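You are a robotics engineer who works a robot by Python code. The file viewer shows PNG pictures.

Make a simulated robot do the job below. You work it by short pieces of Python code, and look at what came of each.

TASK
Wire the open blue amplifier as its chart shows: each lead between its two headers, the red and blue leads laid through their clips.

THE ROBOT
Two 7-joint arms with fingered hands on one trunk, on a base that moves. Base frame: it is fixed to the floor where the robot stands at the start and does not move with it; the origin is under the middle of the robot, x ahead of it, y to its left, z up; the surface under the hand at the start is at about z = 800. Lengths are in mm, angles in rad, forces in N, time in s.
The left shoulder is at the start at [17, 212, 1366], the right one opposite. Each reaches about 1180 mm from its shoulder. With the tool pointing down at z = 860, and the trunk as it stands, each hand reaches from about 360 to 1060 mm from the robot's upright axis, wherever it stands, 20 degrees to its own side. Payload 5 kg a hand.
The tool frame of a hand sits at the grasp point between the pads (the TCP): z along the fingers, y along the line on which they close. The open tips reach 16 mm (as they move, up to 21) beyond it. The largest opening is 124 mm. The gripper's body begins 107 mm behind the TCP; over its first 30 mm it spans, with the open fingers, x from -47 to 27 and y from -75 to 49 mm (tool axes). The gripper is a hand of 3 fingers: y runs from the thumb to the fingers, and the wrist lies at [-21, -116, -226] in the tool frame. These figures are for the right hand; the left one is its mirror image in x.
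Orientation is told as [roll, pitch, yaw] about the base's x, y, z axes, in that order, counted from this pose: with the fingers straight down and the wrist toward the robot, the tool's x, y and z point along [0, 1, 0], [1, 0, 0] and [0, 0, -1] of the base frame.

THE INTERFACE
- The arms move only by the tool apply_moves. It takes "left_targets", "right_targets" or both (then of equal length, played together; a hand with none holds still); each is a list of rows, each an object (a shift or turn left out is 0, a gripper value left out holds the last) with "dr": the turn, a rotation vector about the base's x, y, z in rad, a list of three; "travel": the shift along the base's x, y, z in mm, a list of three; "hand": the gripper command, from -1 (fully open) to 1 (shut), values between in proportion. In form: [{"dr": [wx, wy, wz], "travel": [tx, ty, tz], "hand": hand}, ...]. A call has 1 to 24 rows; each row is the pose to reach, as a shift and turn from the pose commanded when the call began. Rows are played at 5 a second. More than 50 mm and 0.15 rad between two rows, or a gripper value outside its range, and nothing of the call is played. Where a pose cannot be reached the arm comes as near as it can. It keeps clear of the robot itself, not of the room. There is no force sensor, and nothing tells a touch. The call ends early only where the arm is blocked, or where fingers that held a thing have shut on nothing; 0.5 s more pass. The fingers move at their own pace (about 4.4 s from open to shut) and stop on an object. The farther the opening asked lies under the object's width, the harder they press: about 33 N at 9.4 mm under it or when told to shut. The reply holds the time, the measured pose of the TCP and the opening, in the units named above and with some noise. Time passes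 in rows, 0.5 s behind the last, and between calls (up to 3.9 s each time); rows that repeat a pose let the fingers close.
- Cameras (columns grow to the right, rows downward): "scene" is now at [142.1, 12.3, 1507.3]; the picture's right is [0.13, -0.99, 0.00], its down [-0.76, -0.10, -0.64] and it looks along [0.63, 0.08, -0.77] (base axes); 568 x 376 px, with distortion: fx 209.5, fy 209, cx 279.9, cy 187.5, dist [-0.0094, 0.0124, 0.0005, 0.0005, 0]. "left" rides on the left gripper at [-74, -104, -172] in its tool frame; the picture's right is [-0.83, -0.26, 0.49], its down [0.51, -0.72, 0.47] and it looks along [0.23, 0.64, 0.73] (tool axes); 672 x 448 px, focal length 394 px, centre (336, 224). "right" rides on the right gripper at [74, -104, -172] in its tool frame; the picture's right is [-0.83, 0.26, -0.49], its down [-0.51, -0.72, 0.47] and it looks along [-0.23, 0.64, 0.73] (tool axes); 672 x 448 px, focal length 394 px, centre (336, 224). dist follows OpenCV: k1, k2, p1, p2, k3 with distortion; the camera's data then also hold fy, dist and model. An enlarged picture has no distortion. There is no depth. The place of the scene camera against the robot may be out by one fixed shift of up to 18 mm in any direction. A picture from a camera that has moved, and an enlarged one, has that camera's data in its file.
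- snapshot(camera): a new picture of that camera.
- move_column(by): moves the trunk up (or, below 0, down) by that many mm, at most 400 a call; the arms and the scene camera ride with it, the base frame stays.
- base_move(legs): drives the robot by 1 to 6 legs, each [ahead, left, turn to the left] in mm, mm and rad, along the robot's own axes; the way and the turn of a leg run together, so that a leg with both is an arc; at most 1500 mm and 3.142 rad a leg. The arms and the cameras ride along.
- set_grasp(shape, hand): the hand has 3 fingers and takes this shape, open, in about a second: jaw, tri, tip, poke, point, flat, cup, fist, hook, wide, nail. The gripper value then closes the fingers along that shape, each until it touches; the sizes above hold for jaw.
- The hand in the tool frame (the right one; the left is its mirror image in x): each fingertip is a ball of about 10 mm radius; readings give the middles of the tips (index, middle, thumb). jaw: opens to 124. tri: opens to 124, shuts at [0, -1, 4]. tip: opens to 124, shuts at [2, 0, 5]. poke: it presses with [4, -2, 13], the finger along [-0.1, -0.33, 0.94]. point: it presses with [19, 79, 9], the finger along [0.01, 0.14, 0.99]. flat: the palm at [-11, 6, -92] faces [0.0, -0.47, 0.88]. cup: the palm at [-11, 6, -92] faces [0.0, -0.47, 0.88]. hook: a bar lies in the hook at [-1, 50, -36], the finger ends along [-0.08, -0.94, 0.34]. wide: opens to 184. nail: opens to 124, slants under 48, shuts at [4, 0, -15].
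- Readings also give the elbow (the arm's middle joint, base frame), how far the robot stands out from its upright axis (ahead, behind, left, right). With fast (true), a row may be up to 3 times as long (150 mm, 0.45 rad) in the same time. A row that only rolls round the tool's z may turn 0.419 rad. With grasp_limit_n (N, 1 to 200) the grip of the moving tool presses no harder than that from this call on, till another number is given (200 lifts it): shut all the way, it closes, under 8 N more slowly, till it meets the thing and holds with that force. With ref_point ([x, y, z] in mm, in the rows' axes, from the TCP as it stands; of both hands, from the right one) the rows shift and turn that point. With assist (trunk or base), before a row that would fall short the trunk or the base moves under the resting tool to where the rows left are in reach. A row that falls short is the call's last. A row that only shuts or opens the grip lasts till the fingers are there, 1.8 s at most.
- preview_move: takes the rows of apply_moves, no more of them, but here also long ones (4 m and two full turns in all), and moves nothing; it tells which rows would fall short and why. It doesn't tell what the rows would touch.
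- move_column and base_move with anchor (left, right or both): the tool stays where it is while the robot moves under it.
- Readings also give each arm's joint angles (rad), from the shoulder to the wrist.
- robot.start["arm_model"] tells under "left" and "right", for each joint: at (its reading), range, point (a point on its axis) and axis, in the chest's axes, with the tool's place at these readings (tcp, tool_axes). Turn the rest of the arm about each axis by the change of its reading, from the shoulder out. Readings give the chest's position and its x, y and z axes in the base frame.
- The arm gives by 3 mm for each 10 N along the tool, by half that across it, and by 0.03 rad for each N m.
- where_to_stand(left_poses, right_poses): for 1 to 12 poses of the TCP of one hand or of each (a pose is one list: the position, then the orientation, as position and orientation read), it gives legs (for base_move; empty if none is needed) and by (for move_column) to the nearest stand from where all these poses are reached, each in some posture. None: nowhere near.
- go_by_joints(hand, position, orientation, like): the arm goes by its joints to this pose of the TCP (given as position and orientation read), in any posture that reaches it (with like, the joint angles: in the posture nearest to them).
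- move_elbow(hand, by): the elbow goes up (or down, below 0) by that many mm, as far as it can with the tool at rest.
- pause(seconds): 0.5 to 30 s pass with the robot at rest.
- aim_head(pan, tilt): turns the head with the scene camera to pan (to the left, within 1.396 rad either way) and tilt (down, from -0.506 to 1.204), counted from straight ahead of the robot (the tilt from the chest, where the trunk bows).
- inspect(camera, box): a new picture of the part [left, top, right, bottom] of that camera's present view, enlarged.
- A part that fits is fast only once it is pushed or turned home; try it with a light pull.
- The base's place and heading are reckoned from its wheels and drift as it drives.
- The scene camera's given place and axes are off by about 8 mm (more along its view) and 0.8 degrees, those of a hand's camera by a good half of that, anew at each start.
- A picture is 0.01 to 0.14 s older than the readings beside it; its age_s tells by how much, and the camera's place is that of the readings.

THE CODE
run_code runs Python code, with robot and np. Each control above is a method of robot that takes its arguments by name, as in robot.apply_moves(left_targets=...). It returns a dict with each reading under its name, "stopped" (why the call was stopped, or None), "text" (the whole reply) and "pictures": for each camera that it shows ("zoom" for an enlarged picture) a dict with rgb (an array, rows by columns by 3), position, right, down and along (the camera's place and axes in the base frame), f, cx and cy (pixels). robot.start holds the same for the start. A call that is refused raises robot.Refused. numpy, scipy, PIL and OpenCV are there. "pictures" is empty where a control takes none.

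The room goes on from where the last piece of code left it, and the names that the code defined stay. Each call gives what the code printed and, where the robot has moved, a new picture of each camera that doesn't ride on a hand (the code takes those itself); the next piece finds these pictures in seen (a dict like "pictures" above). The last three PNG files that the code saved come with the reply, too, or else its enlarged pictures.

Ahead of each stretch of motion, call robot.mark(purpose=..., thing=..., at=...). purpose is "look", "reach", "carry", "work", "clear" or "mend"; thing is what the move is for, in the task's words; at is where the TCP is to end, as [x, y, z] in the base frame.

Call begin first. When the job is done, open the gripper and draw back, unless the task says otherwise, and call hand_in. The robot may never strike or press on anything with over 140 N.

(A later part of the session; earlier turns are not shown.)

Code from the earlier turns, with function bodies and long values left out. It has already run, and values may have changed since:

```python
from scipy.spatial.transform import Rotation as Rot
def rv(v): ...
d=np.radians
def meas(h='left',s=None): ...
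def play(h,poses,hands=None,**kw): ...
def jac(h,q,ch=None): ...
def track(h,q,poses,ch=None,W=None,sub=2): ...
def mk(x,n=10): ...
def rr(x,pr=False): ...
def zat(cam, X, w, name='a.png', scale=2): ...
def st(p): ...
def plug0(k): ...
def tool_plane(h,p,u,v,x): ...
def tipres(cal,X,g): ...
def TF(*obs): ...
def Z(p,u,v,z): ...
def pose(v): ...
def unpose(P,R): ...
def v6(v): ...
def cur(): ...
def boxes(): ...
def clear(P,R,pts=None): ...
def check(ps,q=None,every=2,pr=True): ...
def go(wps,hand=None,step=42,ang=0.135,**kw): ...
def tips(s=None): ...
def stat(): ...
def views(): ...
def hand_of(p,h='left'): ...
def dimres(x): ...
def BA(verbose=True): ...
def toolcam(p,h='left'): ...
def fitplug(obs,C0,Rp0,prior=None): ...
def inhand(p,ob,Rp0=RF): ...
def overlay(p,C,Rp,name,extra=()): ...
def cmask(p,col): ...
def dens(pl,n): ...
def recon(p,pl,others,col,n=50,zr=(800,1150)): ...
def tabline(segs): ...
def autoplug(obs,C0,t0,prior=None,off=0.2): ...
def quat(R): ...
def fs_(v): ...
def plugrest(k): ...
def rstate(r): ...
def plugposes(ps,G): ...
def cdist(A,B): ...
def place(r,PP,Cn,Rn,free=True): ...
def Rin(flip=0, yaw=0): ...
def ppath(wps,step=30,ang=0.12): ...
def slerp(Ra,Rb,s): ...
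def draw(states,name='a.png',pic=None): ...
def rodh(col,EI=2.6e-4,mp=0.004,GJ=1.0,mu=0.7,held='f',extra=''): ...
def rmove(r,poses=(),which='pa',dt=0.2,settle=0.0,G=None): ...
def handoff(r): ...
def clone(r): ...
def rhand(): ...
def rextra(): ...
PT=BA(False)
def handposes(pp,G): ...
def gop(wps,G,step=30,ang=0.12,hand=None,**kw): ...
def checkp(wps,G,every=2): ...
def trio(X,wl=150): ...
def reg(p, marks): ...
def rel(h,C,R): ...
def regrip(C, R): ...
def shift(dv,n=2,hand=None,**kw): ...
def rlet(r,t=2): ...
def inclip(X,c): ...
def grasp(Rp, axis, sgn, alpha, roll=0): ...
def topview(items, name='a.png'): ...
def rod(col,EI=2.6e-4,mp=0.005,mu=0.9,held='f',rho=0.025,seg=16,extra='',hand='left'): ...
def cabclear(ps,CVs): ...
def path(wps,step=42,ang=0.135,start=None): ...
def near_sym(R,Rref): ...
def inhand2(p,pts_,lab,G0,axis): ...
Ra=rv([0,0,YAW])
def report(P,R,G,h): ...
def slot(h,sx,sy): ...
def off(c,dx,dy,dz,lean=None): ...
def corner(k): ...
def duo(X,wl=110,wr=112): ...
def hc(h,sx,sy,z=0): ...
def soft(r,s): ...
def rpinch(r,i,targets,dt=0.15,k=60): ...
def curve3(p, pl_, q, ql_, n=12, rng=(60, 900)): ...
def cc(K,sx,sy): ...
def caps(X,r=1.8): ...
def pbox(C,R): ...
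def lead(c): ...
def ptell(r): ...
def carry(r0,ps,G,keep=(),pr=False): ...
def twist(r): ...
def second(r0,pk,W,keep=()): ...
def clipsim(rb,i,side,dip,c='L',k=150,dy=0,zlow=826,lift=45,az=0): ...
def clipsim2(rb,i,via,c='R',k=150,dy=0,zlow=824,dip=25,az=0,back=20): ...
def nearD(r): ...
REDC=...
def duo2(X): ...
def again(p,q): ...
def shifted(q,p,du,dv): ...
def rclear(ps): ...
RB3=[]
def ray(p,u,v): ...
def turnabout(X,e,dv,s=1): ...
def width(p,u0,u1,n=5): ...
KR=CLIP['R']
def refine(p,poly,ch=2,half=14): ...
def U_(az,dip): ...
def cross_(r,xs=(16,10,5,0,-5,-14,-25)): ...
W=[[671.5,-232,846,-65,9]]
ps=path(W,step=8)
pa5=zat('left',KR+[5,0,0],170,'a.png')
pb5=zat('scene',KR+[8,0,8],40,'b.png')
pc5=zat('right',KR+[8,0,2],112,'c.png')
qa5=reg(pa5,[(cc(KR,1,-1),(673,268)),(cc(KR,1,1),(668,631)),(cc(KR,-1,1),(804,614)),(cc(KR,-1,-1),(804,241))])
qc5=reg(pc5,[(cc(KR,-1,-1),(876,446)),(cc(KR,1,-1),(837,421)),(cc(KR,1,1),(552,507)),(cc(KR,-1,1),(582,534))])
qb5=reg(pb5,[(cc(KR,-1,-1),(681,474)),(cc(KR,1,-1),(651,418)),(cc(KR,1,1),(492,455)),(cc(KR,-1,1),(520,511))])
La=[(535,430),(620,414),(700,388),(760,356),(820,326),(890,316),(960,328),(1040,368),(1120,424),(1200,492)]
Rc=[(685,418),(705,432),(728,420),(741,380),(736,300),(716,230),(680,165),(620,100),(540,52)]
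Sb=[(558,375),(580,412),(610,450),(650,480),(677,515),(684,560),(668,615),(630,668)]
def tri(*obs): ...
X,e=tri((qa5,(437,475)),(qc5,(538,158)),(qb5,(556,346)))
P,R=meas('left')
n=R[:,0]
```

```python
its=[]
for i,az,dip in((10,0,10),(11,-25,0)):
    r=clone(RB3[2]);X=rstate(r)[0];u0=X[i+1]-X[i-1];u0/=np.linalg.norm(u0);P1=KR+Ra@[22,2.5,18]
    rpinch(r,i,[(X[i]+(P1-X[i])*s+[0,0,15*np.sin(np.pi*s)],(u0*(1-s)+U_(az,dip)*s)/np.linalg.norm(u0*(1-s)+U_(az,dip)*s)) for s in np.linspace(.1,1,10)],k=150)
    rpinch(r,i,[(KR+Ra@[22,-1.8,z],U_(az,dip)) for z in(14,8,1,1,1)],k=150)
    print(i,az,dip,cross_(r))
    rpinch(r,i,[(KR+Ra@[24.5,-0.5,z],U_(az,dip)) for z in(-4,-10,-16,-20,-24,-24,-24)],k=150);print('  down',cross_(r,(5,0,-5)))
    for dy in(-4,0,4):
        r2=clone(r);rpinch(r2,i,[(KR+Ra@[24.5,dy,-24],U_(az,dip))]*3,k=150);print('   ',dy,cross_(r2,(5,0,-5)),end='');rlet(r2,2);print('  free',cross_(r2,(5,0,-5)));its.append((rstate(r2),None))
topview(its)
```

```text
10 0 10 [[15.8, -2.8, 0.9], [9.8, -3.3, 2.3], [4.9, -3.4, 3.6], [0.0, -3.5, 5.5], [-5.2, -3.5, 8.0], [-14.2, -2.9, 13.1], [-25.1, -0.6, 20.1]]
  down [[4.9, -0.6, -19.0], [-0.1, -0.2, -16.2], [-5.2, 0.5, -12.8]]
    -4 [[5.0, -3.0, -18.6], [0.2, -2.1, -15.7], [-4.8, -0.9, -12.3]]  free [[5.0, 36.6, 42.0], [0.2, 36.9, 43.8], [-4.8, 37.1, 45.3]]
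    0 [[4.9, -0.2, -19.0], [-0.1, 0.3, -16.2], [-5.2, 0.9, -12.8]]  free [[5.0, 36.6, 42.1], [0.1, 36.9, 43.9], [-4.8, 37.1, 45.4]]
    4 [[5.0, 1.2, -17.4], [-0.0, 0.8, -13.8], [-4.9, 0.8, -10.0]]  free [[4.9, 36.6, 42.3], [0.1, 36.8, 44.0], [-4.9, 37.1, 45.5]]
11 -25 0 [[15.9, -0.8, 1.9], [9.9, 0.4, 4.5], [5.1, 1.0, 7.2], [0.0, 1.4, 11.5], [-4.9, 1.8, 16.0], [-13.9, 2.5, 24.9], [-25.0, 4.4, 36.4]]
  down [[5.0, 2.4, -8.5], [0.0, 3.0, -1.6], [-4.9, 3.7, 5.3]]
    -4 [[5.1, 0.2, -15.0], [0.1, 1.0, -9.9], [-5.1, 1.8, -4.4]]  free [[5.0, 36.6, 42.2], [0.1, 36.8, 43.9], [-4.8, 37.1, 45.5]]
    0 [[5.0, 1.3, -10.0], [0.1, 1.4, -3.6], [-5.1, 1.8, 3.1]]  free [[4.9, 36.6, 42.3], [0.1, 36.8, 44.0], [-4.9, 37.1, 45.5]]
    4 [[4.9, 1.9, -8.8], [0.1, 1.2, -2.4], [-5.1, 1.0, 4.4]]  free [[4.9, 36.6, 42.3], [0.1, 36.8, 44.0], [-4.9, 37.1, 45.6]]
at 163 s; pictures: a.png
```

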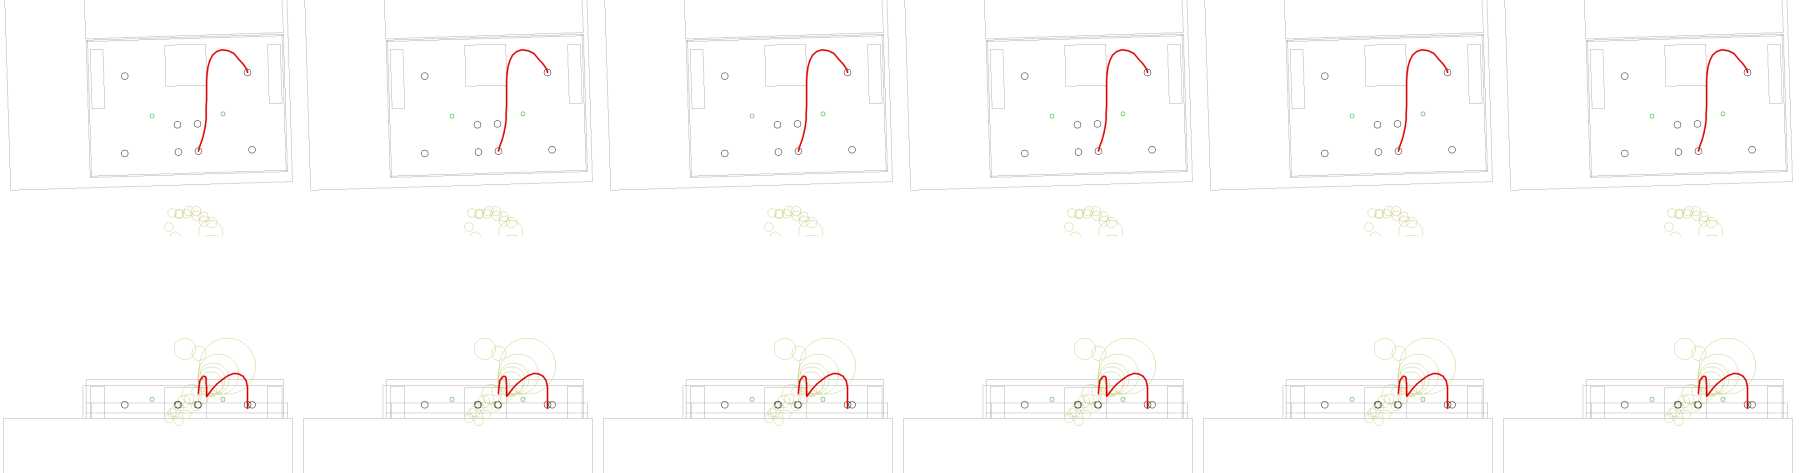

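```python
P,R=meas('left');Tt=(tips()-KR)@Ra;Rl=Ra.T@R;M0=(Tt[0]+Tt[2])/2
JT=np.array([2.7,9.3,27.4])+11*Rl[:,0]*np.sign(Rl[0,0]);JI=Tt[0]+13.4*Rl[:,1]-15.5*Rl[:,2];print(JT,JI,M0)
SP=np.array([np.r_[Tt[2]+(JT-Tt[2])*s,10+2*s] for s in np.linspace(0,1.3,9)]+[np.r_[Tt[0]+(JI-Tt[0])*s,10+1*s] for s in np.linspace(0,1.5,9)])
CP=np.array([[x,sy*y,z] for x in(-5,0,5) for sy in(-1,1) for y,z in[(12,0),(9.5,-3),(7,-6),(2.5,-11.5),(2.5,-14.5),(12,-5),(12,-10),(9,-15),(9,-20),(9,-25)]])
def fclear(M,dl,dyaw=0):
    Q=rv([0,-d(dl),0])@rv([0,0,d(dyaw)]);X=M+(SP[:,:3]-M0)@Q.T
    return (np.linalg.norm(X[:,None]-CP[None],axis=2)-SP[:,3:]).min()
def minback(z,dl,dyaw=0,y=0):
    for b in np.arange(14,50,.25):
        if fclear(np.array([b,y,z]),dl,dyaw)>0.3: return b
RC=[]
for i,az,dip in((10,-4,12),(11,-30,16)):
    r=clone(RB3[2]);X=rstate(r)[0];u0=X[i+1]-X[i-1];u0/=np.linalg.norm(u0);P1=KR+Ra@[22,2.5,18]
    rpinch(r,i,[(X[i]+(P1-X[i])*s+[0,0,15*np.sin(np.pi*s)],(u0*(1-s)+U_(az,dip)*s)/np.linalg.norm(u0*(1-s)+U_(az,dip)*s)) for s in np.linspace(.1,1,10)],k=150)
    rpinch(r,i,[(KR+Ra@[22,-1.8,z],U_(az,dip)) for z in(14,8,1,1,1)],k=150)
    print(i,az,dip,cross_(r));RC.append((r,i,az,dip))
    for dl in(0,12,24,36):
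        for z in(-18,-13):
            b=minback(z,dl);Q=rv([0,-d(dl),0]);o=Q@[0,0,-6];u=Q@U_(az,dip)
            r2=clone(r);rpinch(r2,i,[(KR+Ra@([b,-.5,zz]+o),u) for zz in(12,12,5,-2,-8,-13,z,z,z)],k=150);print('  ',dl,z,b,minback(z,dl,-12),cross_(r2,(16,5,0,-5)))
```

```text
[12.7  13.56 29.11] [ 25.37 -21.32  21.16] [22.13 -1.79  6.94]
10 -4 12 [[15.8, -2.5, 0.8], [10.2, -2.7, 1.9], [4.8, -2.8, 3.3], [-0.1, -2.7, 5.1], [-4.8, -2.7, 7.3], [-13.9, -2.1, 12.4], [-24.8, 0.0, 19.5]]
   0 -18 25.5 21.75 [[15.9, -0.8, -22.7], [5.1, -0.4, -17.9], [-0.0, 0.1, -14.5], [-5.0, 0.7, -10.9]]
   0 -13 23.5 20.25 [[15.8, -0.8, -18.7], [5.0, -0.5, -15.3], [-0.0, -0.1, -12.7], [-4.9, 0.3, -9.8]]
   12 -18 31.75 26.75 [[16.0, -0.2, -18.4], [5.2, 1.3, -10.0], [0.1, 2.5, -5.9], [-5.1, 4.3, -1.5]]
   12 -13 28.75 24.5 [[16.1, -0.6, -17.8], [4.8, 0.2, -13.4], [-0.0, 0.8, -10.5], [-5.1, 1.8, -7.1]]
   24 -18 38.75 33.0 [[15.9, 2.2, -14.1], [5.0, 4.9, -5.4], [-0.1, 6.5, -1.5], [-5.0, 8.4, 1.6]]
   24 -13 36.0 30.0 [[15.8, 1.5, -13.9], [4.8, 3.9, -6.8], [0.0, 5.5, -3.2], [-4.8, 7.1, 0.1]]
   36 -18 43.0 38.5 [[16.1, 6.6, -8.3], [5.0, 10.6, 1.1], [0.0, 12.5, 4.0], [-5.1, 14.6, 6.8]]
   36 -13 42.75 37.0 [[15.9, 6.6, -7.2], [5.1, 10.6, 1.1], [0.1, 12.5, 4.0], [-5.1, 14.6, 6.7]]
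11 -30 16 [[15.8, -0.8, 0.3], [10.2, 0.1, 1.0], [4.8, 0.5, 2.0], [0.1, 0.3, 4.0], [-4.9, 0.0, 7.0], [-14.0, -0.5, 13.0], [-24.9, -0.5, 22.0]]
   0 -18 25.5 21.75 [[16.2, 1.0, -20.7], [4.9, 1.9, -9.0], [0.1, 2.2, -2.5], [-5.0, 2.8, 4.3]]
   0 -13 23.5 20.25 [[15.8, 0.6, -17.4], [5.0, 1.6, -10.2], [0.1, 1.7, -4.8], [-4.9, 1.9, 0.8]]
   12 -18 31.75 26.75 [[16.0, 2.5, -18.9], [5.1, 3.3, -7.4], [0.2, 3.9, -1.7], [-5.1, 4.8, 4.3]]
   12 -13 28.75 24.5 [[16.2, 1.9, -17.0], [4.8, 2.2, -8.9], [-0.0, 2.4, -4.4], [-5.1, 2.7, 0.6]]
   24 -18 38.75 33.0 [[16.0, 4.9, -14.7], [5.1, 6.4, -3.7], [-0.1, 7.4, 1.7], [-4.9, 8.8, 6.7]]
   24 -13 36.0 30.0 [[16.0, 3.6, -15.0], [4.8, 4.7, -5.8], [-0.0, 5.3, -1.3], [-5.1, 6.1, 3.6]]
   36 -18 43.0 38.5 [[15.9, 5.4, -13.3], [5.1, 6.6, -3.5], [-0.1, 7.6, 1.3], [-4.9, 8.8, 5.6]]
   36 -13 42.75 37.0 [[16.2, 5.4, -12.1], [5.1, 6.6, -3.4], [0.1, 7.5, 0.8], [-4.9, 8.6, 5.1]]
at 163 s; pictures: none, as the robot has not moved
```

```python
def minback(z,dl,dyaw=0,y=0):
    for b in np.arange(12,50,.25):
        if min(fclear(np.array([b,y,zz]),dl,dyaw) for zz in(z,z+5,z+10))>0.3: return b
for r,i,az,dip in RC:
    print(i)
    for dl in(0,-8,-16,-24):
        for dyaw in(0,-12,-24):
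            z=-18;b=minback(z,dl,dyaw);Q=rv([0,-d(dl),0])@rv([0,0,d(dyaw)]);o=Q@[0,0,-6];u=Q@U_(az,dip);y=-0.5+dyaw*0.13-(1.5 if i==11 else 0)
            r2=clone(r);rpinch(r2,i,[(KR+Ra@([b,y,zz]+o),u) for zz in(10,10,5,-2,-8,-13,z,z,z)],k=300,dt=0.2);print('  ',dl,dyaw,b,cross_(r2,(5,0,-5)))
```

```text
10
   0 0 25.5 [[5.1, 1.0, -21.6], [-0.0, 1.7, -19.0], [-4.9, 2.5, -16.1]]
   0 -12 21.75 [[4.8, 1.7, -22.7], [0.1, 2.8, -20.7], [-5.2, 3.9, -17.5]]
   0 -24 19.75 [[4.9, 0.1, -19.9], [0.1, 0.4, -16.3], [-5.0, 0.8, -11.1]]
   -8 0 22.0 [[4.9, 0.2, -21.2], [0.2, 0.6, -19.0], [-5.1, 1.2, -15.8]]
   -8 -12 18.75 [[5.0, 0.6, -22.1], [-0.0, 1.7, -20.1], [-4.9, 2.6, -17.3]]
   -8 -24 18.75 [[4.9, -0.1, -19.6], [0.1, 0.4, -16.1], [-4.9, 0.8, -11.0]]
   -16 0 19.25 [[5.1, -0.2, -20.8], [0.1, 0.1, -18.4], [-5.2, 0.5, -15.1]]
   -16 -12 16.25 [[5.0, -0.2, -21.8], [-0.1, 1.0, -19.5], [-4.8, 1.8, -16.7]]
   -16 -24 17.75 [[5.1, -0.5, -19.3], [-0.0, 0.4, -15.5], [-5.0, 1.0, -10.4]]
   -24 0 16.5 [[4.9, -0.4, -20.7], [-0.0, -0.2, -17.9], [-5.1, 0.0, -14.6]]
   -24 -12 16.5 [[5.1, -0.3, -20.7], [-0.1, 0.9, -17.7], [-5.0, 1.8, -14.2]]
   -24 -24 17.75 [[5.0, -0.6, -18.4], [0.1, 0.5, -14.2], [-5.1, 1.3, -8.7]]
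11
   0 0 25.5 [[5.0, 3.2, -7.3], [0.1, 4.1, 0.7], [-5.1, 5.3, 8.5]]
   0 -12 21.75 [[4.9, 6.7, -2.5], [-0.1, 8.9, 8.0], [-5.0, 11.1, 16.3]]
   0 -24 19.75 [[5.0, 18.9, -19.2], [0.1, 27.2, -11.6], [-5.1, 34.0, -1.5]]
   -8 0 22.0 [[5.0, 2.8, -8.0], [-0.0, 4.0, 2.8], [-4.9, 5.4, 11.3]]
   -8 -12 18.75 [[5.0, 6.1, -2.3], [0.1, 9.1, 10.6], [-4.9, 11.8, 19.9]]
   -8 -24 18.75 [[5.0, 16.2, -18.8], [-0.1, 25.9, -9.8], [-5.0, 33.0, 0.8]]
   -16 0 19.25 [[5.0, 1.2, -20.5], [-0.1, 1.3, -17.0], [-5.1, 0.8, -11.7]]
   -16 -12 16.25 [[5.0, 0.4, -20.5], [-0.0, 1.1, -16.0], [-5.0, 0.8, -8.9]]
   -16 -24 17.75 [[5.0, 17.5, -14.0], [0.0, 27.9, -1.5], [-4.9, 34.1, 9.7]]
   -24 0 16.5 [[5.1, 0.4, -20.8], [0.1, 1.2, -17.4], [-5.1, 0.9, -12.1]]
   -24 -12 16.5 [[5.0, 0.2, -18.9], [0.1, 0.9, -13.5], [-4.9, 1.1, -5.4]]
   -24 -24 17.75 [[5.0, 7.8, 1.1], [-0.1, 11.7, 14.8], [-4.9, 14.7, 23.5]]
at 163 s; pictures: none, as the robot has not moved
```

```python
Xm=KR+Ra@M0
print([minback(z,-8,-5,-1.8) for z in(-5,-13,-18.5)])
ps=[turnabout(Xm,[0,8,-5],[-1.8*s,0.2,dz],s) for s,dz in((.4,-5),(.8,-10),(1,-14),(1,-18),(1,-22),(1,-25))]
play('left',ps,[1]*6);stat();print(((tips()-KR)@Ra).round(1))
pa6=zat('left',KR+[5,0,-12],170,'a.png');pb6=zat('scene',KR+[8,0,-5],40,'b.png');pc6=zat('right',KR+[8,0,2],112,'c.png')
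```

```text
[np.float64(16.0), np.float64(19.5), np.float64(21.25)]
t 164.6 None cmd [ 669.36 -231.87  820.99  -70.27    1.51    2.83] meas [ 668.42 -231.6   824.28  -70.38    1.72    2.64] w 0.0 tips [[-3.8, 4.8, 4.9], [13.1, -2.7, -70.9], [1.0, -7.0, 3.3]] q [1.421, 0.012, -1.838, 1.398, 1.028, -0.696, 0.382] elb [573.6, 283.8, 1203.6]
[[ 18.1  -7.3 -17.5]
 [ 30.8   1.   59. ]
 [ 19.    5.3 -15.2]]
at 165 s; pictures: scene, a.png, b.png, c.png
```

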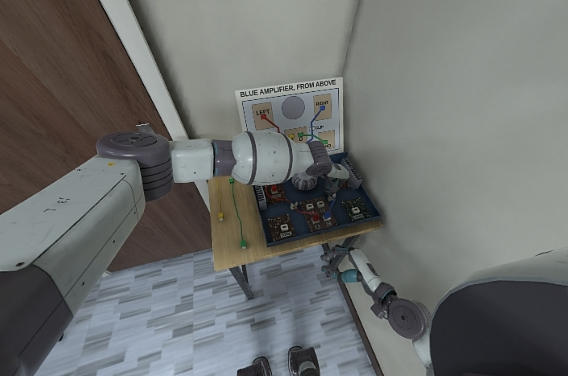

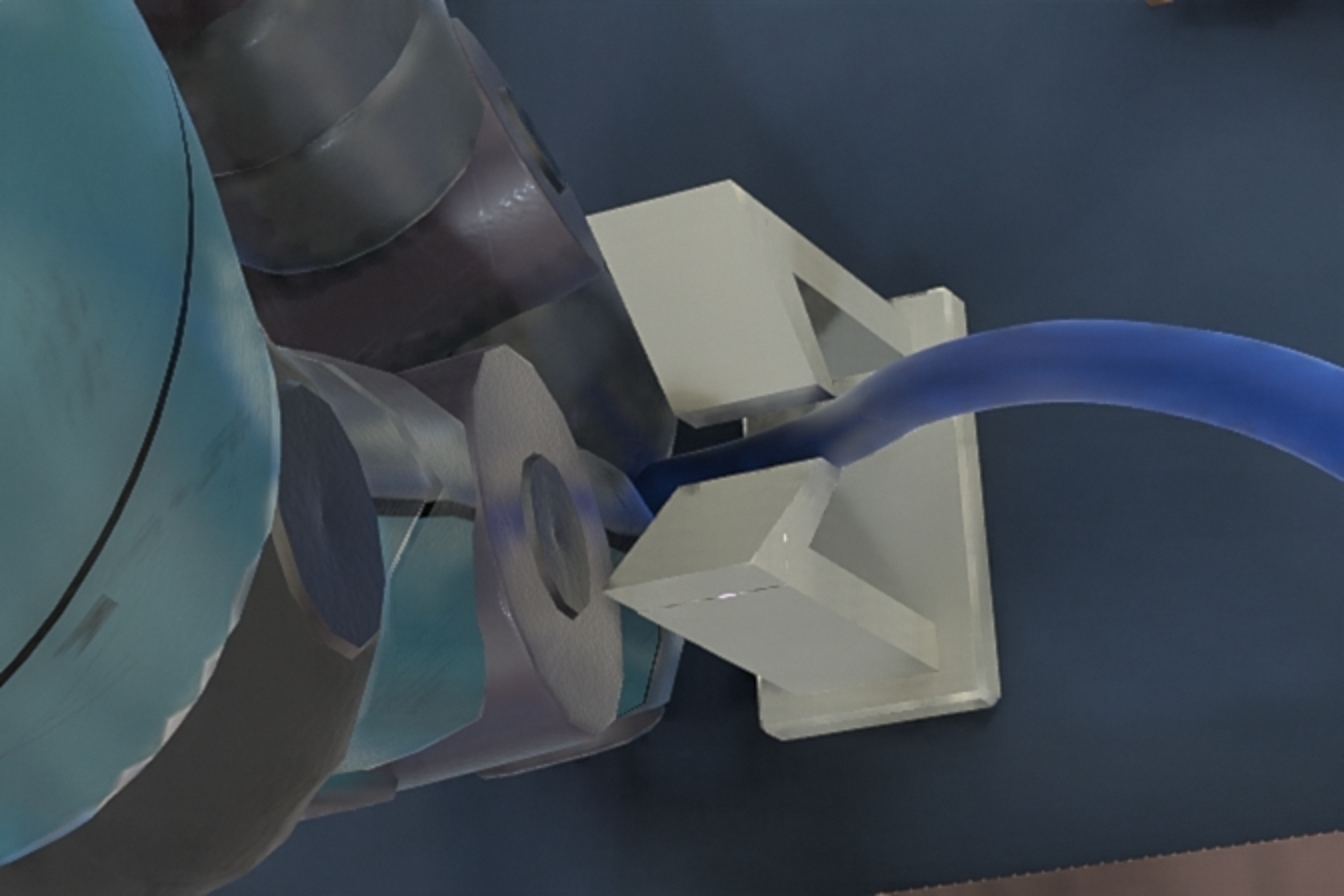

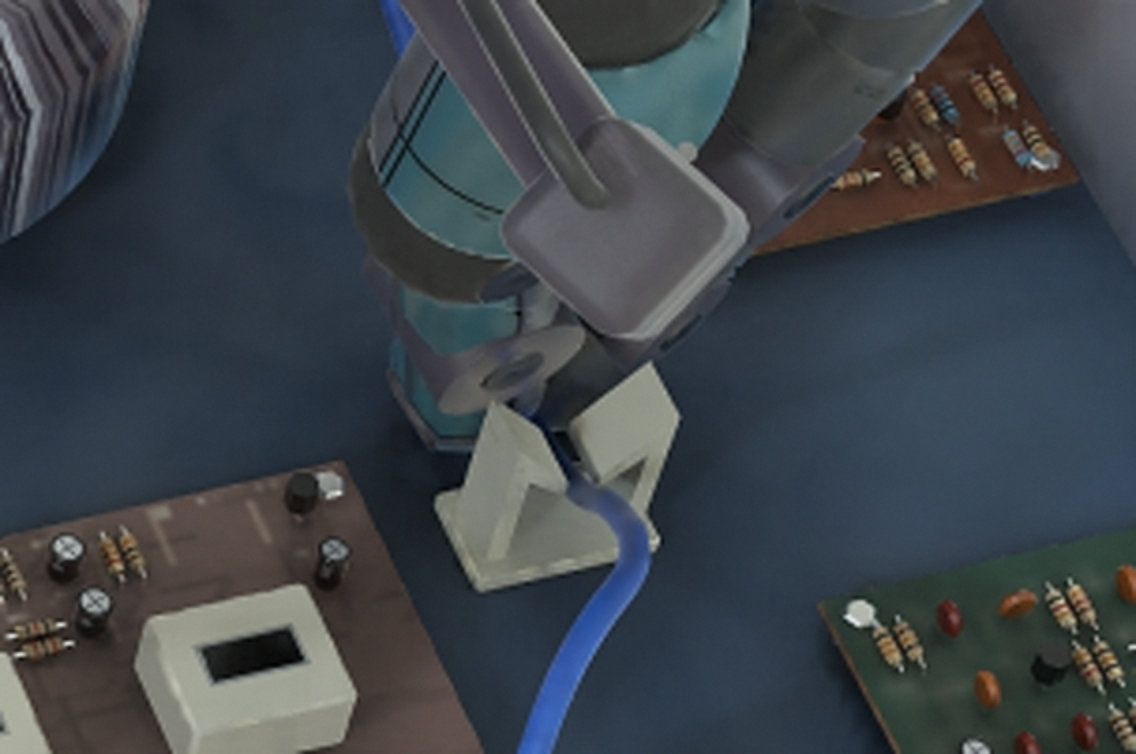

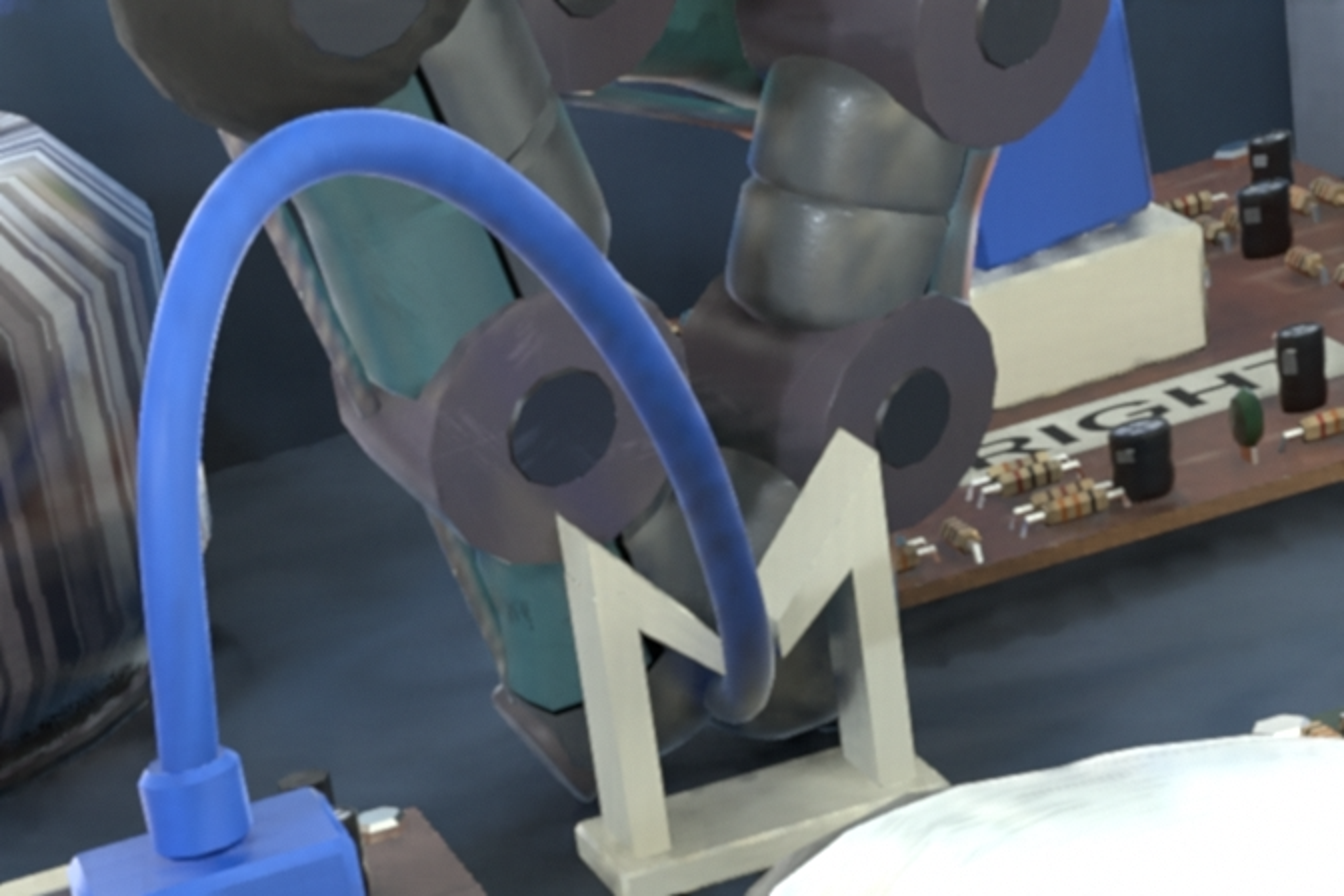

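```python
qa6=reg(pa6,[(cc(KR,1,-1),(587,218)),(cc(KR,1,1),(603,592)),(cc(KR,-1,1),(750,563)),(cc(KR,-1,-1),(730,180))])
qc6=reg(pc6,[(cc(KR,-1,-1),(878,453)),(cc(KR,1,-1),(840,428)),(cc(KR,1,1),(555,514)),(cc(KR,-1,1),(585,541))])
qb6=reg(pb6,[(cc(KR,-1,-1),(680,417)),(cc(KR,1,-1),(650,361)),(cc(KR,1,1),(491,398)),(cc(KR,-1,1),(519,454))])
La=[(660,484),(740,463),(800,448),(850,425),(900,397),(960,374),(1030,362),(1110,361),(1200,374),(1300,405)]
Rc=[(728,695),(738,698),(748,675),(745,630),(728,560),(700,470),(660,380),(600,290),(530,215),(450,160)]
Sb=[(535,420),(555,455),(582,492),(615,510),(633,540),(630,578),(600,620),(570,672),(535,745)]
for Y in(curve3(qa6,La,qc6,Rc,12),curve3(qb6,Sb,qc6,Rc,12),curve3(qa6,La,qb6,Sb,12)): print(np.c_[(Y[:,:3]-KR)@Ra,Y[:,3]].round(1))
X,e=tri((qa6,(556,535)),(qc6,(563,428)),(qb6,(515,372)));print('hub',(X-KR)@Ra,e)
its=[]
for i,az,dip,b in((10,-8,10,18.5),(10,-8,14,15.5),(11,-25,24,24)):
    r=clone(RB3[2]);X=rstate(r)[0];u0=X[i+1]-X[i-1];u0/=np.linalg.norm(u0);P1=KR+Ra@[22,2.5,18]
    rpinch(r,i,[(X[i]+(P1-X[i])*s+[0,0,15*np.sin(np.pi*s)],(u0*(1-s)+U_(az,dip)*s)/np.linalg.norm(u0*(1-s)+U_(az,dip)*s)) for s in np.linspace(.1,1,10)],k=150)
    rpinch(r,i,[(KR+Ra@[b,-1,z],U_(az,dip)) for z in(14,8,1,-5,-11,-17,-22,-22,-22)],k=150)
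    print(i,az,dip,cross_(r))
    for dy in(-5,5):
        r2=clone(r);rpinch(r2,i,[(KR+Ra@[b,y,-25],U_(az,dip)) for y in(-1,dy/2,dy,dy)],k=150);print('   ',dy,cross_(r2,(5,0,-5)),end='');rlet(r2,2);print('  free',cross_(r2,(5,0,-5)));its.append((rstate(r2),None))
topview(its)
```

```text
left reg [-1.03 -0.26  0.57  0.14 -0.46  0.76] res [ 0.91 -0.19 -1.82 -0.58  0.42 -0.41  0.35  1.17]
right reg [-0.35  0.01  0.41 -0.22 -0.74  0.12] res [-0.88  0.65 -0.16  0.45  0.46 -0.59  0.51 -0.52]
scene reg [ 0.17 -0.17  0.02  0.47  0.41 -0.04] res [-0.52  0.24 -0.22  0.41  0.31 -0.4   0.5  -0.32]
[[-16.1  18.8  32.5   0.6]
 [  6.4  -1.6 -19.6   0.2]
 [-22.1  18.4  32.1   0.3]
 [-24.6  17.6  31.2   0.3]
 [-12.3   2.4  -4.5   0.2]
 [-19.3   4.9   3.6   0.1]
 [-30.2  12.8  23.3   0.1]
 [-28.4   7.7   9.4   0.2]
 [-31.4   8.1   8.6   0.2]
 [-41.3  17.6  30.2   0.3]
 [-35.4   7.7   1.1   0.4]
 [-37.4   8.2  -2.5   0.2]]
[[ 13.4  -2.8 -22.1   0.5]
 [  5.8  -1.6 -19.    0.6]
 [ -2.5  -0.1 -14.7   0.4]
 [-13.1   2.6  -3.9   0.1]
 [-26.1   7.5  10.5   0.2]
 [-29.3   7.3   6.7   0.3]
 [-28.4   5.9  -3.1   0.1]
 [-29.2   8.8  -7.9   9.3]
 [-33.2  13.3  -7.8  61.2]
 [-37.5  17.7  -7.5 111.7]
 [-41.9  22.   -7.2 161.2]
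 [-46.4  26.2  -6.9 209.8]]
[[   9.3   -0.1  -16.6    0.3]
 [   5.2   -0.6  -17.1    0.1]
 [  -0.3    0.2  -14.6    0.2]
 [ 128.  -117.3 -313.     0.1]
 [  46.   -52.8 -142.9    0.1]
 [  13.5  -28.2  -78.5    0. ]
 [  -7.6  -11.5  -36.8    0.1]
 [ -25.5    4.4    1.3    0.1]
 [ -36.8   14.5   24.8    0.8]
 [ -42.8   19.6   35.2    0.2]
 [ -45.7   21.2   36.6    0.1]
 [ -47.3   21.7   34.2    0.1]]
hub [ 3.98 10.51  6.81] [0.14, 0.07, 0.21]
10 -8 10 [[16.0, -1.2, -22.7], [9.9, -1.0, -21.3], [5.0, -0.9, -19.6], [-0.2, -0.7, -17.5], [-5.2, -0.4, -14.7], [-14.0, 0.5, -8.4], [-25.0, 2.6, 1.7]]
    -5 [[5.0, -4.4, -22.4], [-0.2, -3.9, -20.3], [-5.1, -3.3, -17.4]]  free [[4.8, -2.7, -19.4], [-0.2, -2.5, -16.8], [-5.1, -2.3, -13.9]]
    5 [[5.0, 4.8, -22.7], [-0.2, 4.8, -20.5], [-5.1, 4.8, -17.6]]  free [[4.9, 22.9, 36.5], [-0.0, 23.3, 39.2], [-5.1, 23.8, 41.5]]
10 -8 14 [[15.8, -1.2, -22.9], [10.2, -1.3, -22.4], [5.0, -1.4, -21.3], [0.1, -1.3, -19.9], [-5.1, -1.2, -17.8], [-14.1, -1.0, -12.3], [-25.1, 0.3, -2.9]]
    -5 [[5.0, -5.0, -24.1], [0.1, -4.8, -22.7], [-5.1, -4.5, -20.5]]  free [[5.0, -5.5, -19.4], [0.2, -6.1, -16.5], [-5.0, -6.4, -13.2]]
    5 [[5.1, 4.4, -24.4], [0.1, 4.2, -23.0], [-5.1, 4.0, -20.9]]  free [[4.9, 36.5, 42.2], [0.1, 36.8, 44.0], [-4.9, 37.0, 45.5]]
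11 -25 24 [[15.9, -0.1, -23.2], [9.8, 0.5, -23.2], [4.9, 0.5, -22.6], [0.0, 0.3, -20.4], [-5.0, -0.1, -17.5], [-14.0, -0.6, -11.5], [-25.0, -0.3, -1.2]]
    -5 [[5.0, -2.9, -25.1], [0.2, -2.8, -22.8], [-4.8, -2.7, -19.7]]  free [[4.9, -4.8, -19.0], [-0.1, -6.4, -15.6], [-4.9, -7.3, -12.0]]
    5 [[4.9, 6.2, -25.6], [0.1, 5.7, -23.5], [-4.9, 5.0, -20.5]]  free [[4.9, 36.5, 42.3], [0.1, 36.7, 44.1], [-4.9, 37.0, 45.6]]
at 165 s; pictures: a.png
```

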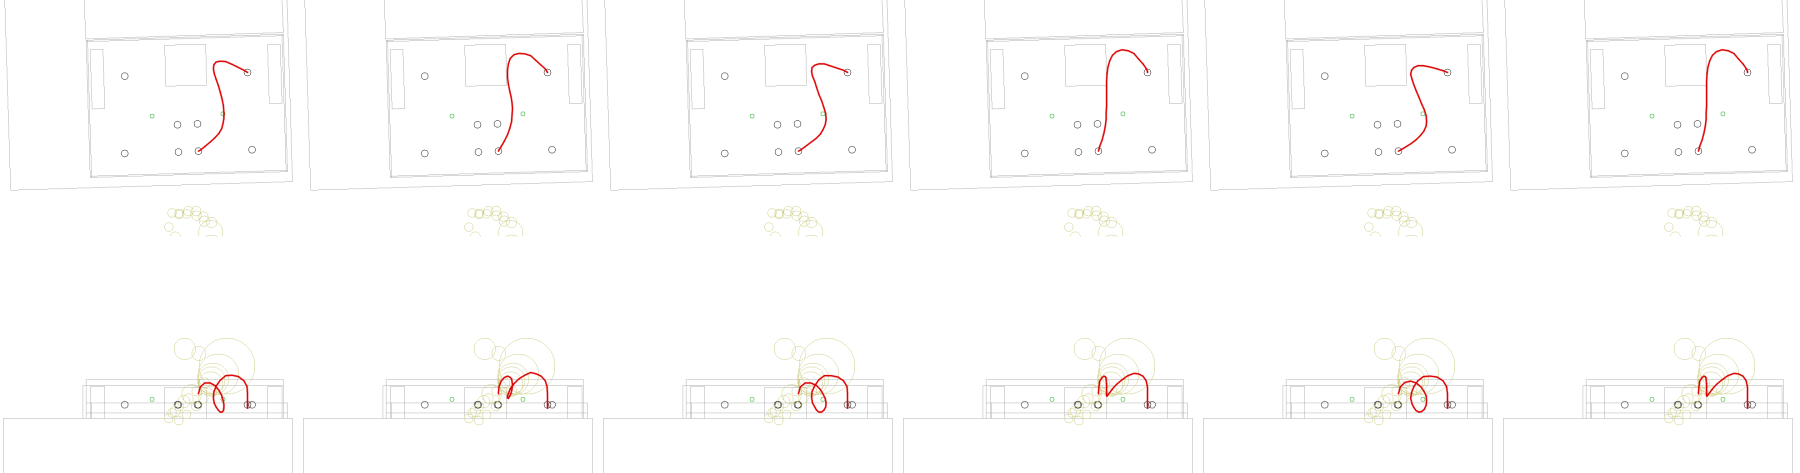

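```python
P,R=meas('left');Tt=(tips()-KR)@Ra;Rl=Ra.T@R;M0=(Tt[0]+Tt[2])/2;nx=Rl[:,0]*np.sign(Rl[0,0])
Xi,e=tri((qa6,(535,140)),(qc6,(912,416)));print('index hub',(Xi-KR)@Ra,e)
JT=np.array([4.0,10.5,6.8])+11*nx;JI=(Xi-KR)@Ra+10*nx;print(JT,JI,M0,nx)
SP=np.array([np.r_[Tt[2]+(JT-Tt[2])*s,10.3+.7*s] for s in np.linspace(0,1.3,9)]+[np.r_[Tt[0]+(JI-Tt[0])*s,10] for s in np.linspace(0,1.5,9)])
prof=dens(np.array([(2.5,-15),(2.5,-11.5),(12,0),(12.5,-2),(12.5,-28)],float),40)
CP=np.array([[x,sy*y,z] for x in(0,2.5,5) for sy in(-1,1) for y,z in list(prof)+[(9,z) for z in range(-28,-8,2)]])
def fcl(dv,e):
    Q=rv(d(np.array(e,float)));f=lambda X:M0+dv+(X-M0)@Q.T;X=f(SP[:,:3])
    c=(np.linalg.norm(X[:,None]-CP[None],axis=2)-SP[:,3:]).min();fl=(X[:,2]-SP[:,3]+30).min();n=Q@nx;dc=[]
    for J,r_,h in((f(JT),12.3,10.3),(f(JI),10.6,9.5)):
        a=np.abs((CP-J)@n)-h;b=np.linalg.norm(np.cross(CP-J,n),axis=1)-r_;dc.append((np.hypot(np.maximum(a,0),np.maximum(b,0))+np.minimum(np.maximum(a,b),0)).min())
    return np.array([c,fl,*dc])
print(fcl(np.zeros(3),[0,0,0]))
for useD in(0,1):
  for roll in(0,8,16,24):
    best=None
    for dip in range(0,26,2):
      for yw in(-6,0,6):
        for dz in np.arange(-4,4,.25):
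            if fcl(np.array([0,-4,dz]),[roll,-dip,yw])[1]>0: break
        for dx in np.arange(-4,14,.25):
            c=fcl(np.array([dx,-4,dz]),[roll,-dip,yw])
            if c[0]>0 and(not useD or c[2:].min()>-.7): break
        zf=-12.5+.9*dz+.85*dx-.24*dip
        if best is None or zf<best[0]: best=(round(zf,1),roll,dip,yw,dx,dz,c.round(1))
    print(useD,best)
```

```text
index hub [  9.96 -19.41  -2.05] [0.02, 0.02]
[14.46 13.88  7.13] [ 19.47 -16.34  -1.75] [ 18.55  -0.97 -16.38] [0.95 0.31 0.03]
[-0.13  2.48 -0.61  2.19]
0 (np.float64(-15.4), 0, 0, -6, np.float64(-1.0), np.float64(-2.25), array([ 0.1,  0.2, -0.8,  0.4]))
0 (np.float64(-15.6), 8, 0, -6, np.float64(-2.0), np.float64(-1.5), array([ 0.1,  0.1, -2.1,  1.1]))
0 (np.float64(-15.8), 16, 2, -6, np.float64(-2.5), np.float64(-0.75), array([0. , 0. , 0.2, 2.3]))
0 (np.float64(-16.4), 24, 20, -6, np.float64(0.75), np.float64(0.25), array([ 0. ,  0.1, -0.5,  2.6]))
1 (np.float64(-15.2), 0, 2, -6, np.float64(-0.25), np.float64(-2.25), array([ 0.1,  0.2, -0.6,  0.6]))
1 (np.float64(-14.2), 8, 4, -6, np.float64(0.75), np.float64(-1.5), array([ 1.4,  0.1, -0.7,  1.7]))
1 (np.float64(-15.8), 16, 2, -6, np.float64(-2.5), np.float64(-0.75), array([0. , 0. , 0.2, 2.3]))
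1 (np.float64(-16.4), 24, 20, -6, np.float64(0.75), np.float64(0.25), array([ 0. ,  0.1, -0.5,  2.6]))
at 165 s; pictures: none, as the robot has not moved
```

```python
def cross_(r,xs=(16,10,5,0,-5,-14,-25)):
    X=rstate(r)[0];L=(dens(X[5:16],400)-KR)@Ra
    return [L[np.abs(L[:,0]-x).argmin()].round(1).tolist() for x in xs]
CP=np.array([[x,sy*y,z] for x in(-5,-2.5,0,2.5,5) for sy in(-1,1) for y,z in list(prof)+[(9,z) for z in range(-28,-8,2)]])
i,az,dip=10,-12,7
r0=clone(RB3[2]);X=rstate(r0)[0];u0=X[i+1]-X[i-1];u0/=np.linalg.norm(u0);P1=KR+Ra@[22,2.5,18]
rpinch(r0,i,[(X[i]+(P1-X[i])*s+[0,0,15*np.sin(np.pi*s)],(u0*(1-s)+U_(az,dip)*s)/np.linalg.norm(u0*(1-s)+U_(az,dip)*s)) for s in np.linspace(.1,1,10)],k=150)
r=clone(r0);rpinch(r,i,[(KR+Ra@[18.5,-1.5,z],U_(az,dip)) for z in(14,8,1,-5,-11,-17,-21.5,-21.5,-21.5)],k=150);print(cross_(r));rnow=r
its=[]
for dl in(0,-8,-16):
  for yw in(-20,-32,-44):
    e=Rot.from_matrix(rv([0,-d(dl),0])@rv([0,0,d(yw)])).as_rotvec(degrees=True)
    for dx in np.arange(-30,-60,-.25):
        c=fcl(np.array([dx,0,-2]),e)
        if c[0]>0 and c[2:].min()>-.5: break
    b=18.5+dx;u=U_(az+yw,dip+dl);r=clone(r0);rpinch(r,i,[(KR+Ra@[18+(b-18)*s,0,18],U_(az+yw*s,dip+dl*s)) for s in(.25,.5,.75,1,1)]+[(KR+Ra@[b,0,6],u)]*3,k=150)
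    y=-cross_(r,(0,))[0][1];rpinch(r,i,[(KR+Ra@[b,y,4],u)]*3,k=150);a=cross_(r,(5,0,-5))
    rpinch(r,i,[(KR+Ra@[b,y,z],u) for z in(-2,-8,-14,-20,-23,-23,-23)],k=150);print(dl,yw,b,y,a,'down',cross_(r,(5,0,-5)))
    rpinch(r,i,[(KR+Ra@[b,y-5,-23],u)]*3,k=150);rlet(r,2);print('     free',cross_(r,(5,0,-5)));its.append((rstate(r),None))
topview(its[3:6])
```

```text
[[16.0, -1.7, -22.0], [9.9, -1.1, -20.4], [5.1, -0.6, -18.5], [0.2, -0.1, -16.3], [-4.9, 0.4, -13.2], [-13.9, 1.5, -6.3], [-24.9, 3.9, 4.1]]
0 -20 -17.75 1.4 [[4.9, 0.7, 6.9], [-0.1, 0.0, 5.6], [-5.0, 0.2, 4.7]] down [[5.0, -0.0, -19.8], [0.1, -0.5, -21.2], [-5.2, -0.4, -22.3]]
     free [[5.1, 0.3, -15.8], [-0.1, -3.1, -15.5], [-5.1, -6.8, -13.9]]
0 -32 -20.25 3.4 [[4.8, 0.2, 9.1], [0.0, -0.0, 7.4], [-4.9, -0.1, 6.0]] down [[5.0, -0.9, -16.6], [-0.1, -0.9, -18.8], [-4.9, -0.8, -20.6]]
     free [[5.1, -0.0, -14.3], [-0.1, -2.8, -14.4], [-4.9, -5.5, -14.5]]
0 -44 -23.75 6.7 [[5.0, 0.7, 8.2], [0.1, 0.9, 6.7], [-4.9, 1.1, 5.5]] down [[5.0, -1.5, -5.2], [0.0, -1.2, -9.6], [-5.1, -0.5, -14.1]]
     free [[4.9, 3.2, -8.3], [-0.1, 1.4, -9.9], [-5.0, -0.6, -11.2]]
-8 -20 -20.25 1.3 [[4.9, 1.0, 2.8], [-0.2, 0.1, 2.4], [-4.8, -0.2, 2.2]] down [[5.1, 0.2, -22.7], [0.1, -0.5, -23.7], [-4.9, -0.7, -24.0]]
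     free [[5.1, 0.2, -15.5], [-0.1, -3.1, -15.3], [-5.1, -6.8, -14.0]]
-8 -32 -23.0 3.6 [[5.0, 0.7, 1.8], [-0.1, 0.3, 1.6], [-4.8, 0.1, 1.5]] down [[5.1, -0.3, -21.2], [0.1, -0.5, -22.5], [-5.0, -0.5, -23.4]]
     free [[4.9, -0.7, -14.4], [0.1, -3.5, -14.4], [-4.9, -6.6, -14.3]]
-8 -44 -26.0 10.1 [[4.8, 1.8, -5.1], [0.2, 1.9, -5.0], [-4.9, 2.4, -4.0]] down [[5.0, 1.2, -15.4], [0.0, 1.6, -17.7], [-5.1, 2.3, -19.9]]
     free [[4.9, 0.5, -12.7], [0.1, -1.9, -14.1], [-5.1, -4.6, -14.5]]
-16 -20 -23.0 1.0 [[5.1, 1.2, -1.6], [0.1, 0.2, -1.3], [-5.0, -0.5, -0.7]] down [[5.0, 0.2, -25.1], [-0.1, -0.6, -25.5], [-4.8, -1.0, -25.7]]
     free [[5.1, -0.1, -14.9], [0.0, -3.1, -14.9], [-5.0, -6.7, -14.1]]
-16 -32 -26.25 3.7 [[5.0, 0.6, -4.1], [-0.0, 0.3, -3.9], [-5.1, -0.0, -3.0]] down [[4.9, -0.4, -24.9], [-0.2, -0.5, -25.4], [-4.9, -0.5, -25.8]]
     free [[5.0, -0.9, -14.4], [0.1, -3.6, -14.4], [-4.9, -6.6, -14.4]]
-16 -44 -29.5 9.9 [[4.8, 1.5, -9.4], [0.1, 1.4, -9.1], [-4.9, 1.6, -8.4]] down [[5.2, 2.1, -24.3], [0.2, 2.2, -25.2], [-4.9, 2.6, -25.7]]
     free [[4.9, 1.3, -13.7], [0.1, -1.2, -14.3], [-5.1, -4.0, -14.5]]
at 165 s; pictures: a.png
```

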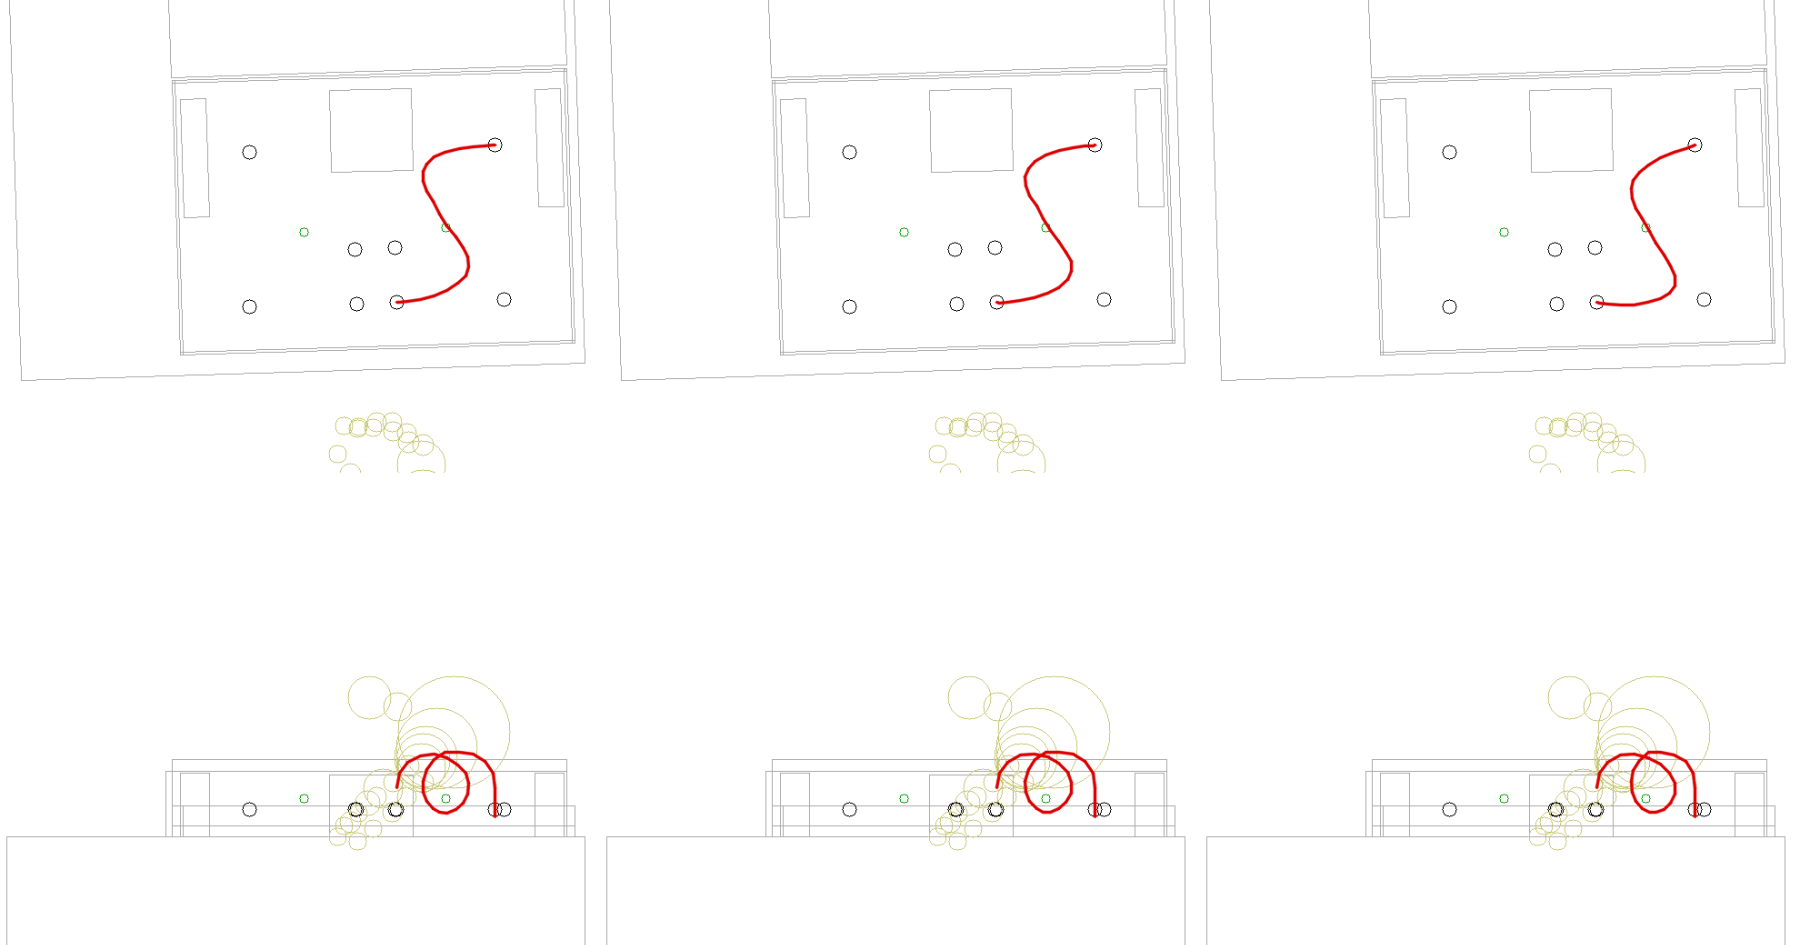

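```python
TF=KR+Ra@[-20.5,1,0];print(TF)
W=[[670.5,-230.6,836,-70,0,2],[668,-229.5,856,-73,-3,0],[650,-229.5,865,-82,-6,0],[TF[0],TF[1],855,-90,-8,0]]
ps=path(W,step=13);print(len(ps));check(ps,every=2);print(cabclear(ps,[REDC]))
robot.mark(purpose='carry',thing='blue lead to the right clip',at=[629,-230,855])
go(W,hand=1,step=13);print(((tips()-KR)@Ra).round(1))
pa5=zat('left',KR+[0,0,0],260,'a.png');pb5=zat('scene',KR+[0,0,8],50,'b.png');pc5=zat('right',KR+[0,0,14],130,'c.png')
```

```text
[ 628.57 -229.92  841.09]
7
1 [ 670 -230  844  -70   -1    1] [ 1.44  0.04 -1.81  1.42  1.1  -0.68  0.34] [ 574  297 1211] err 0.0 [(22, 'floor', 0), (34, 'table', 0)]
3 [ 660 -230  863  -77   -5    0] [ 1.45  0.06 -1.79  1.41  1.35 -0.65  0.07] [ 577  305 1219] err 0.0 [(41, 'floor', 5), (48, 'trafo', 6)]
5 [ 638 -230  861  -87   -7    0] [ 1.42  0.05 -1.76  1.38  1.55 -0.7  -0.23] [ 573  301 1207] err 0.0 [(40, 'floor', 5), (52, 'table', 5)]
6 [ 629 -230  855  -90   -8    0] [ 1.4   0.04 -1.75  1.36  1.6  -0.73 -0.33] [ 570  297 1199] err 0.0 [(34, 'floor', 5), (46, 'table', 5)]
[(96, 7), (99, 7), (102, 7), (100, 6), (94, 6), (87, 6), (81, 6)]
t 167.0 None cmd [ 628.57 -229.92  855.    -90.     -8.      0.  ] meas [ 629.77 -228.51  857.89  -90.21   -8.14   -0.17] w 0.0 tips [[-3.8, 4.8, 4.9], [13.1, -2.7, -70.9], [1.0, -7.0, 3.3]] q [1.41, 0.045, -1.751, 1.365, 1.618, -0.723, -0.333] elb [573.1, 298.5, 1199.5]
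[[-22.2  -2.3  16.8]
 [  5.5   4.5  89.4]
 [-16.9   9.3  17.7]]
at 167 s; pictures: scene, a.png, b.png, c.png
```

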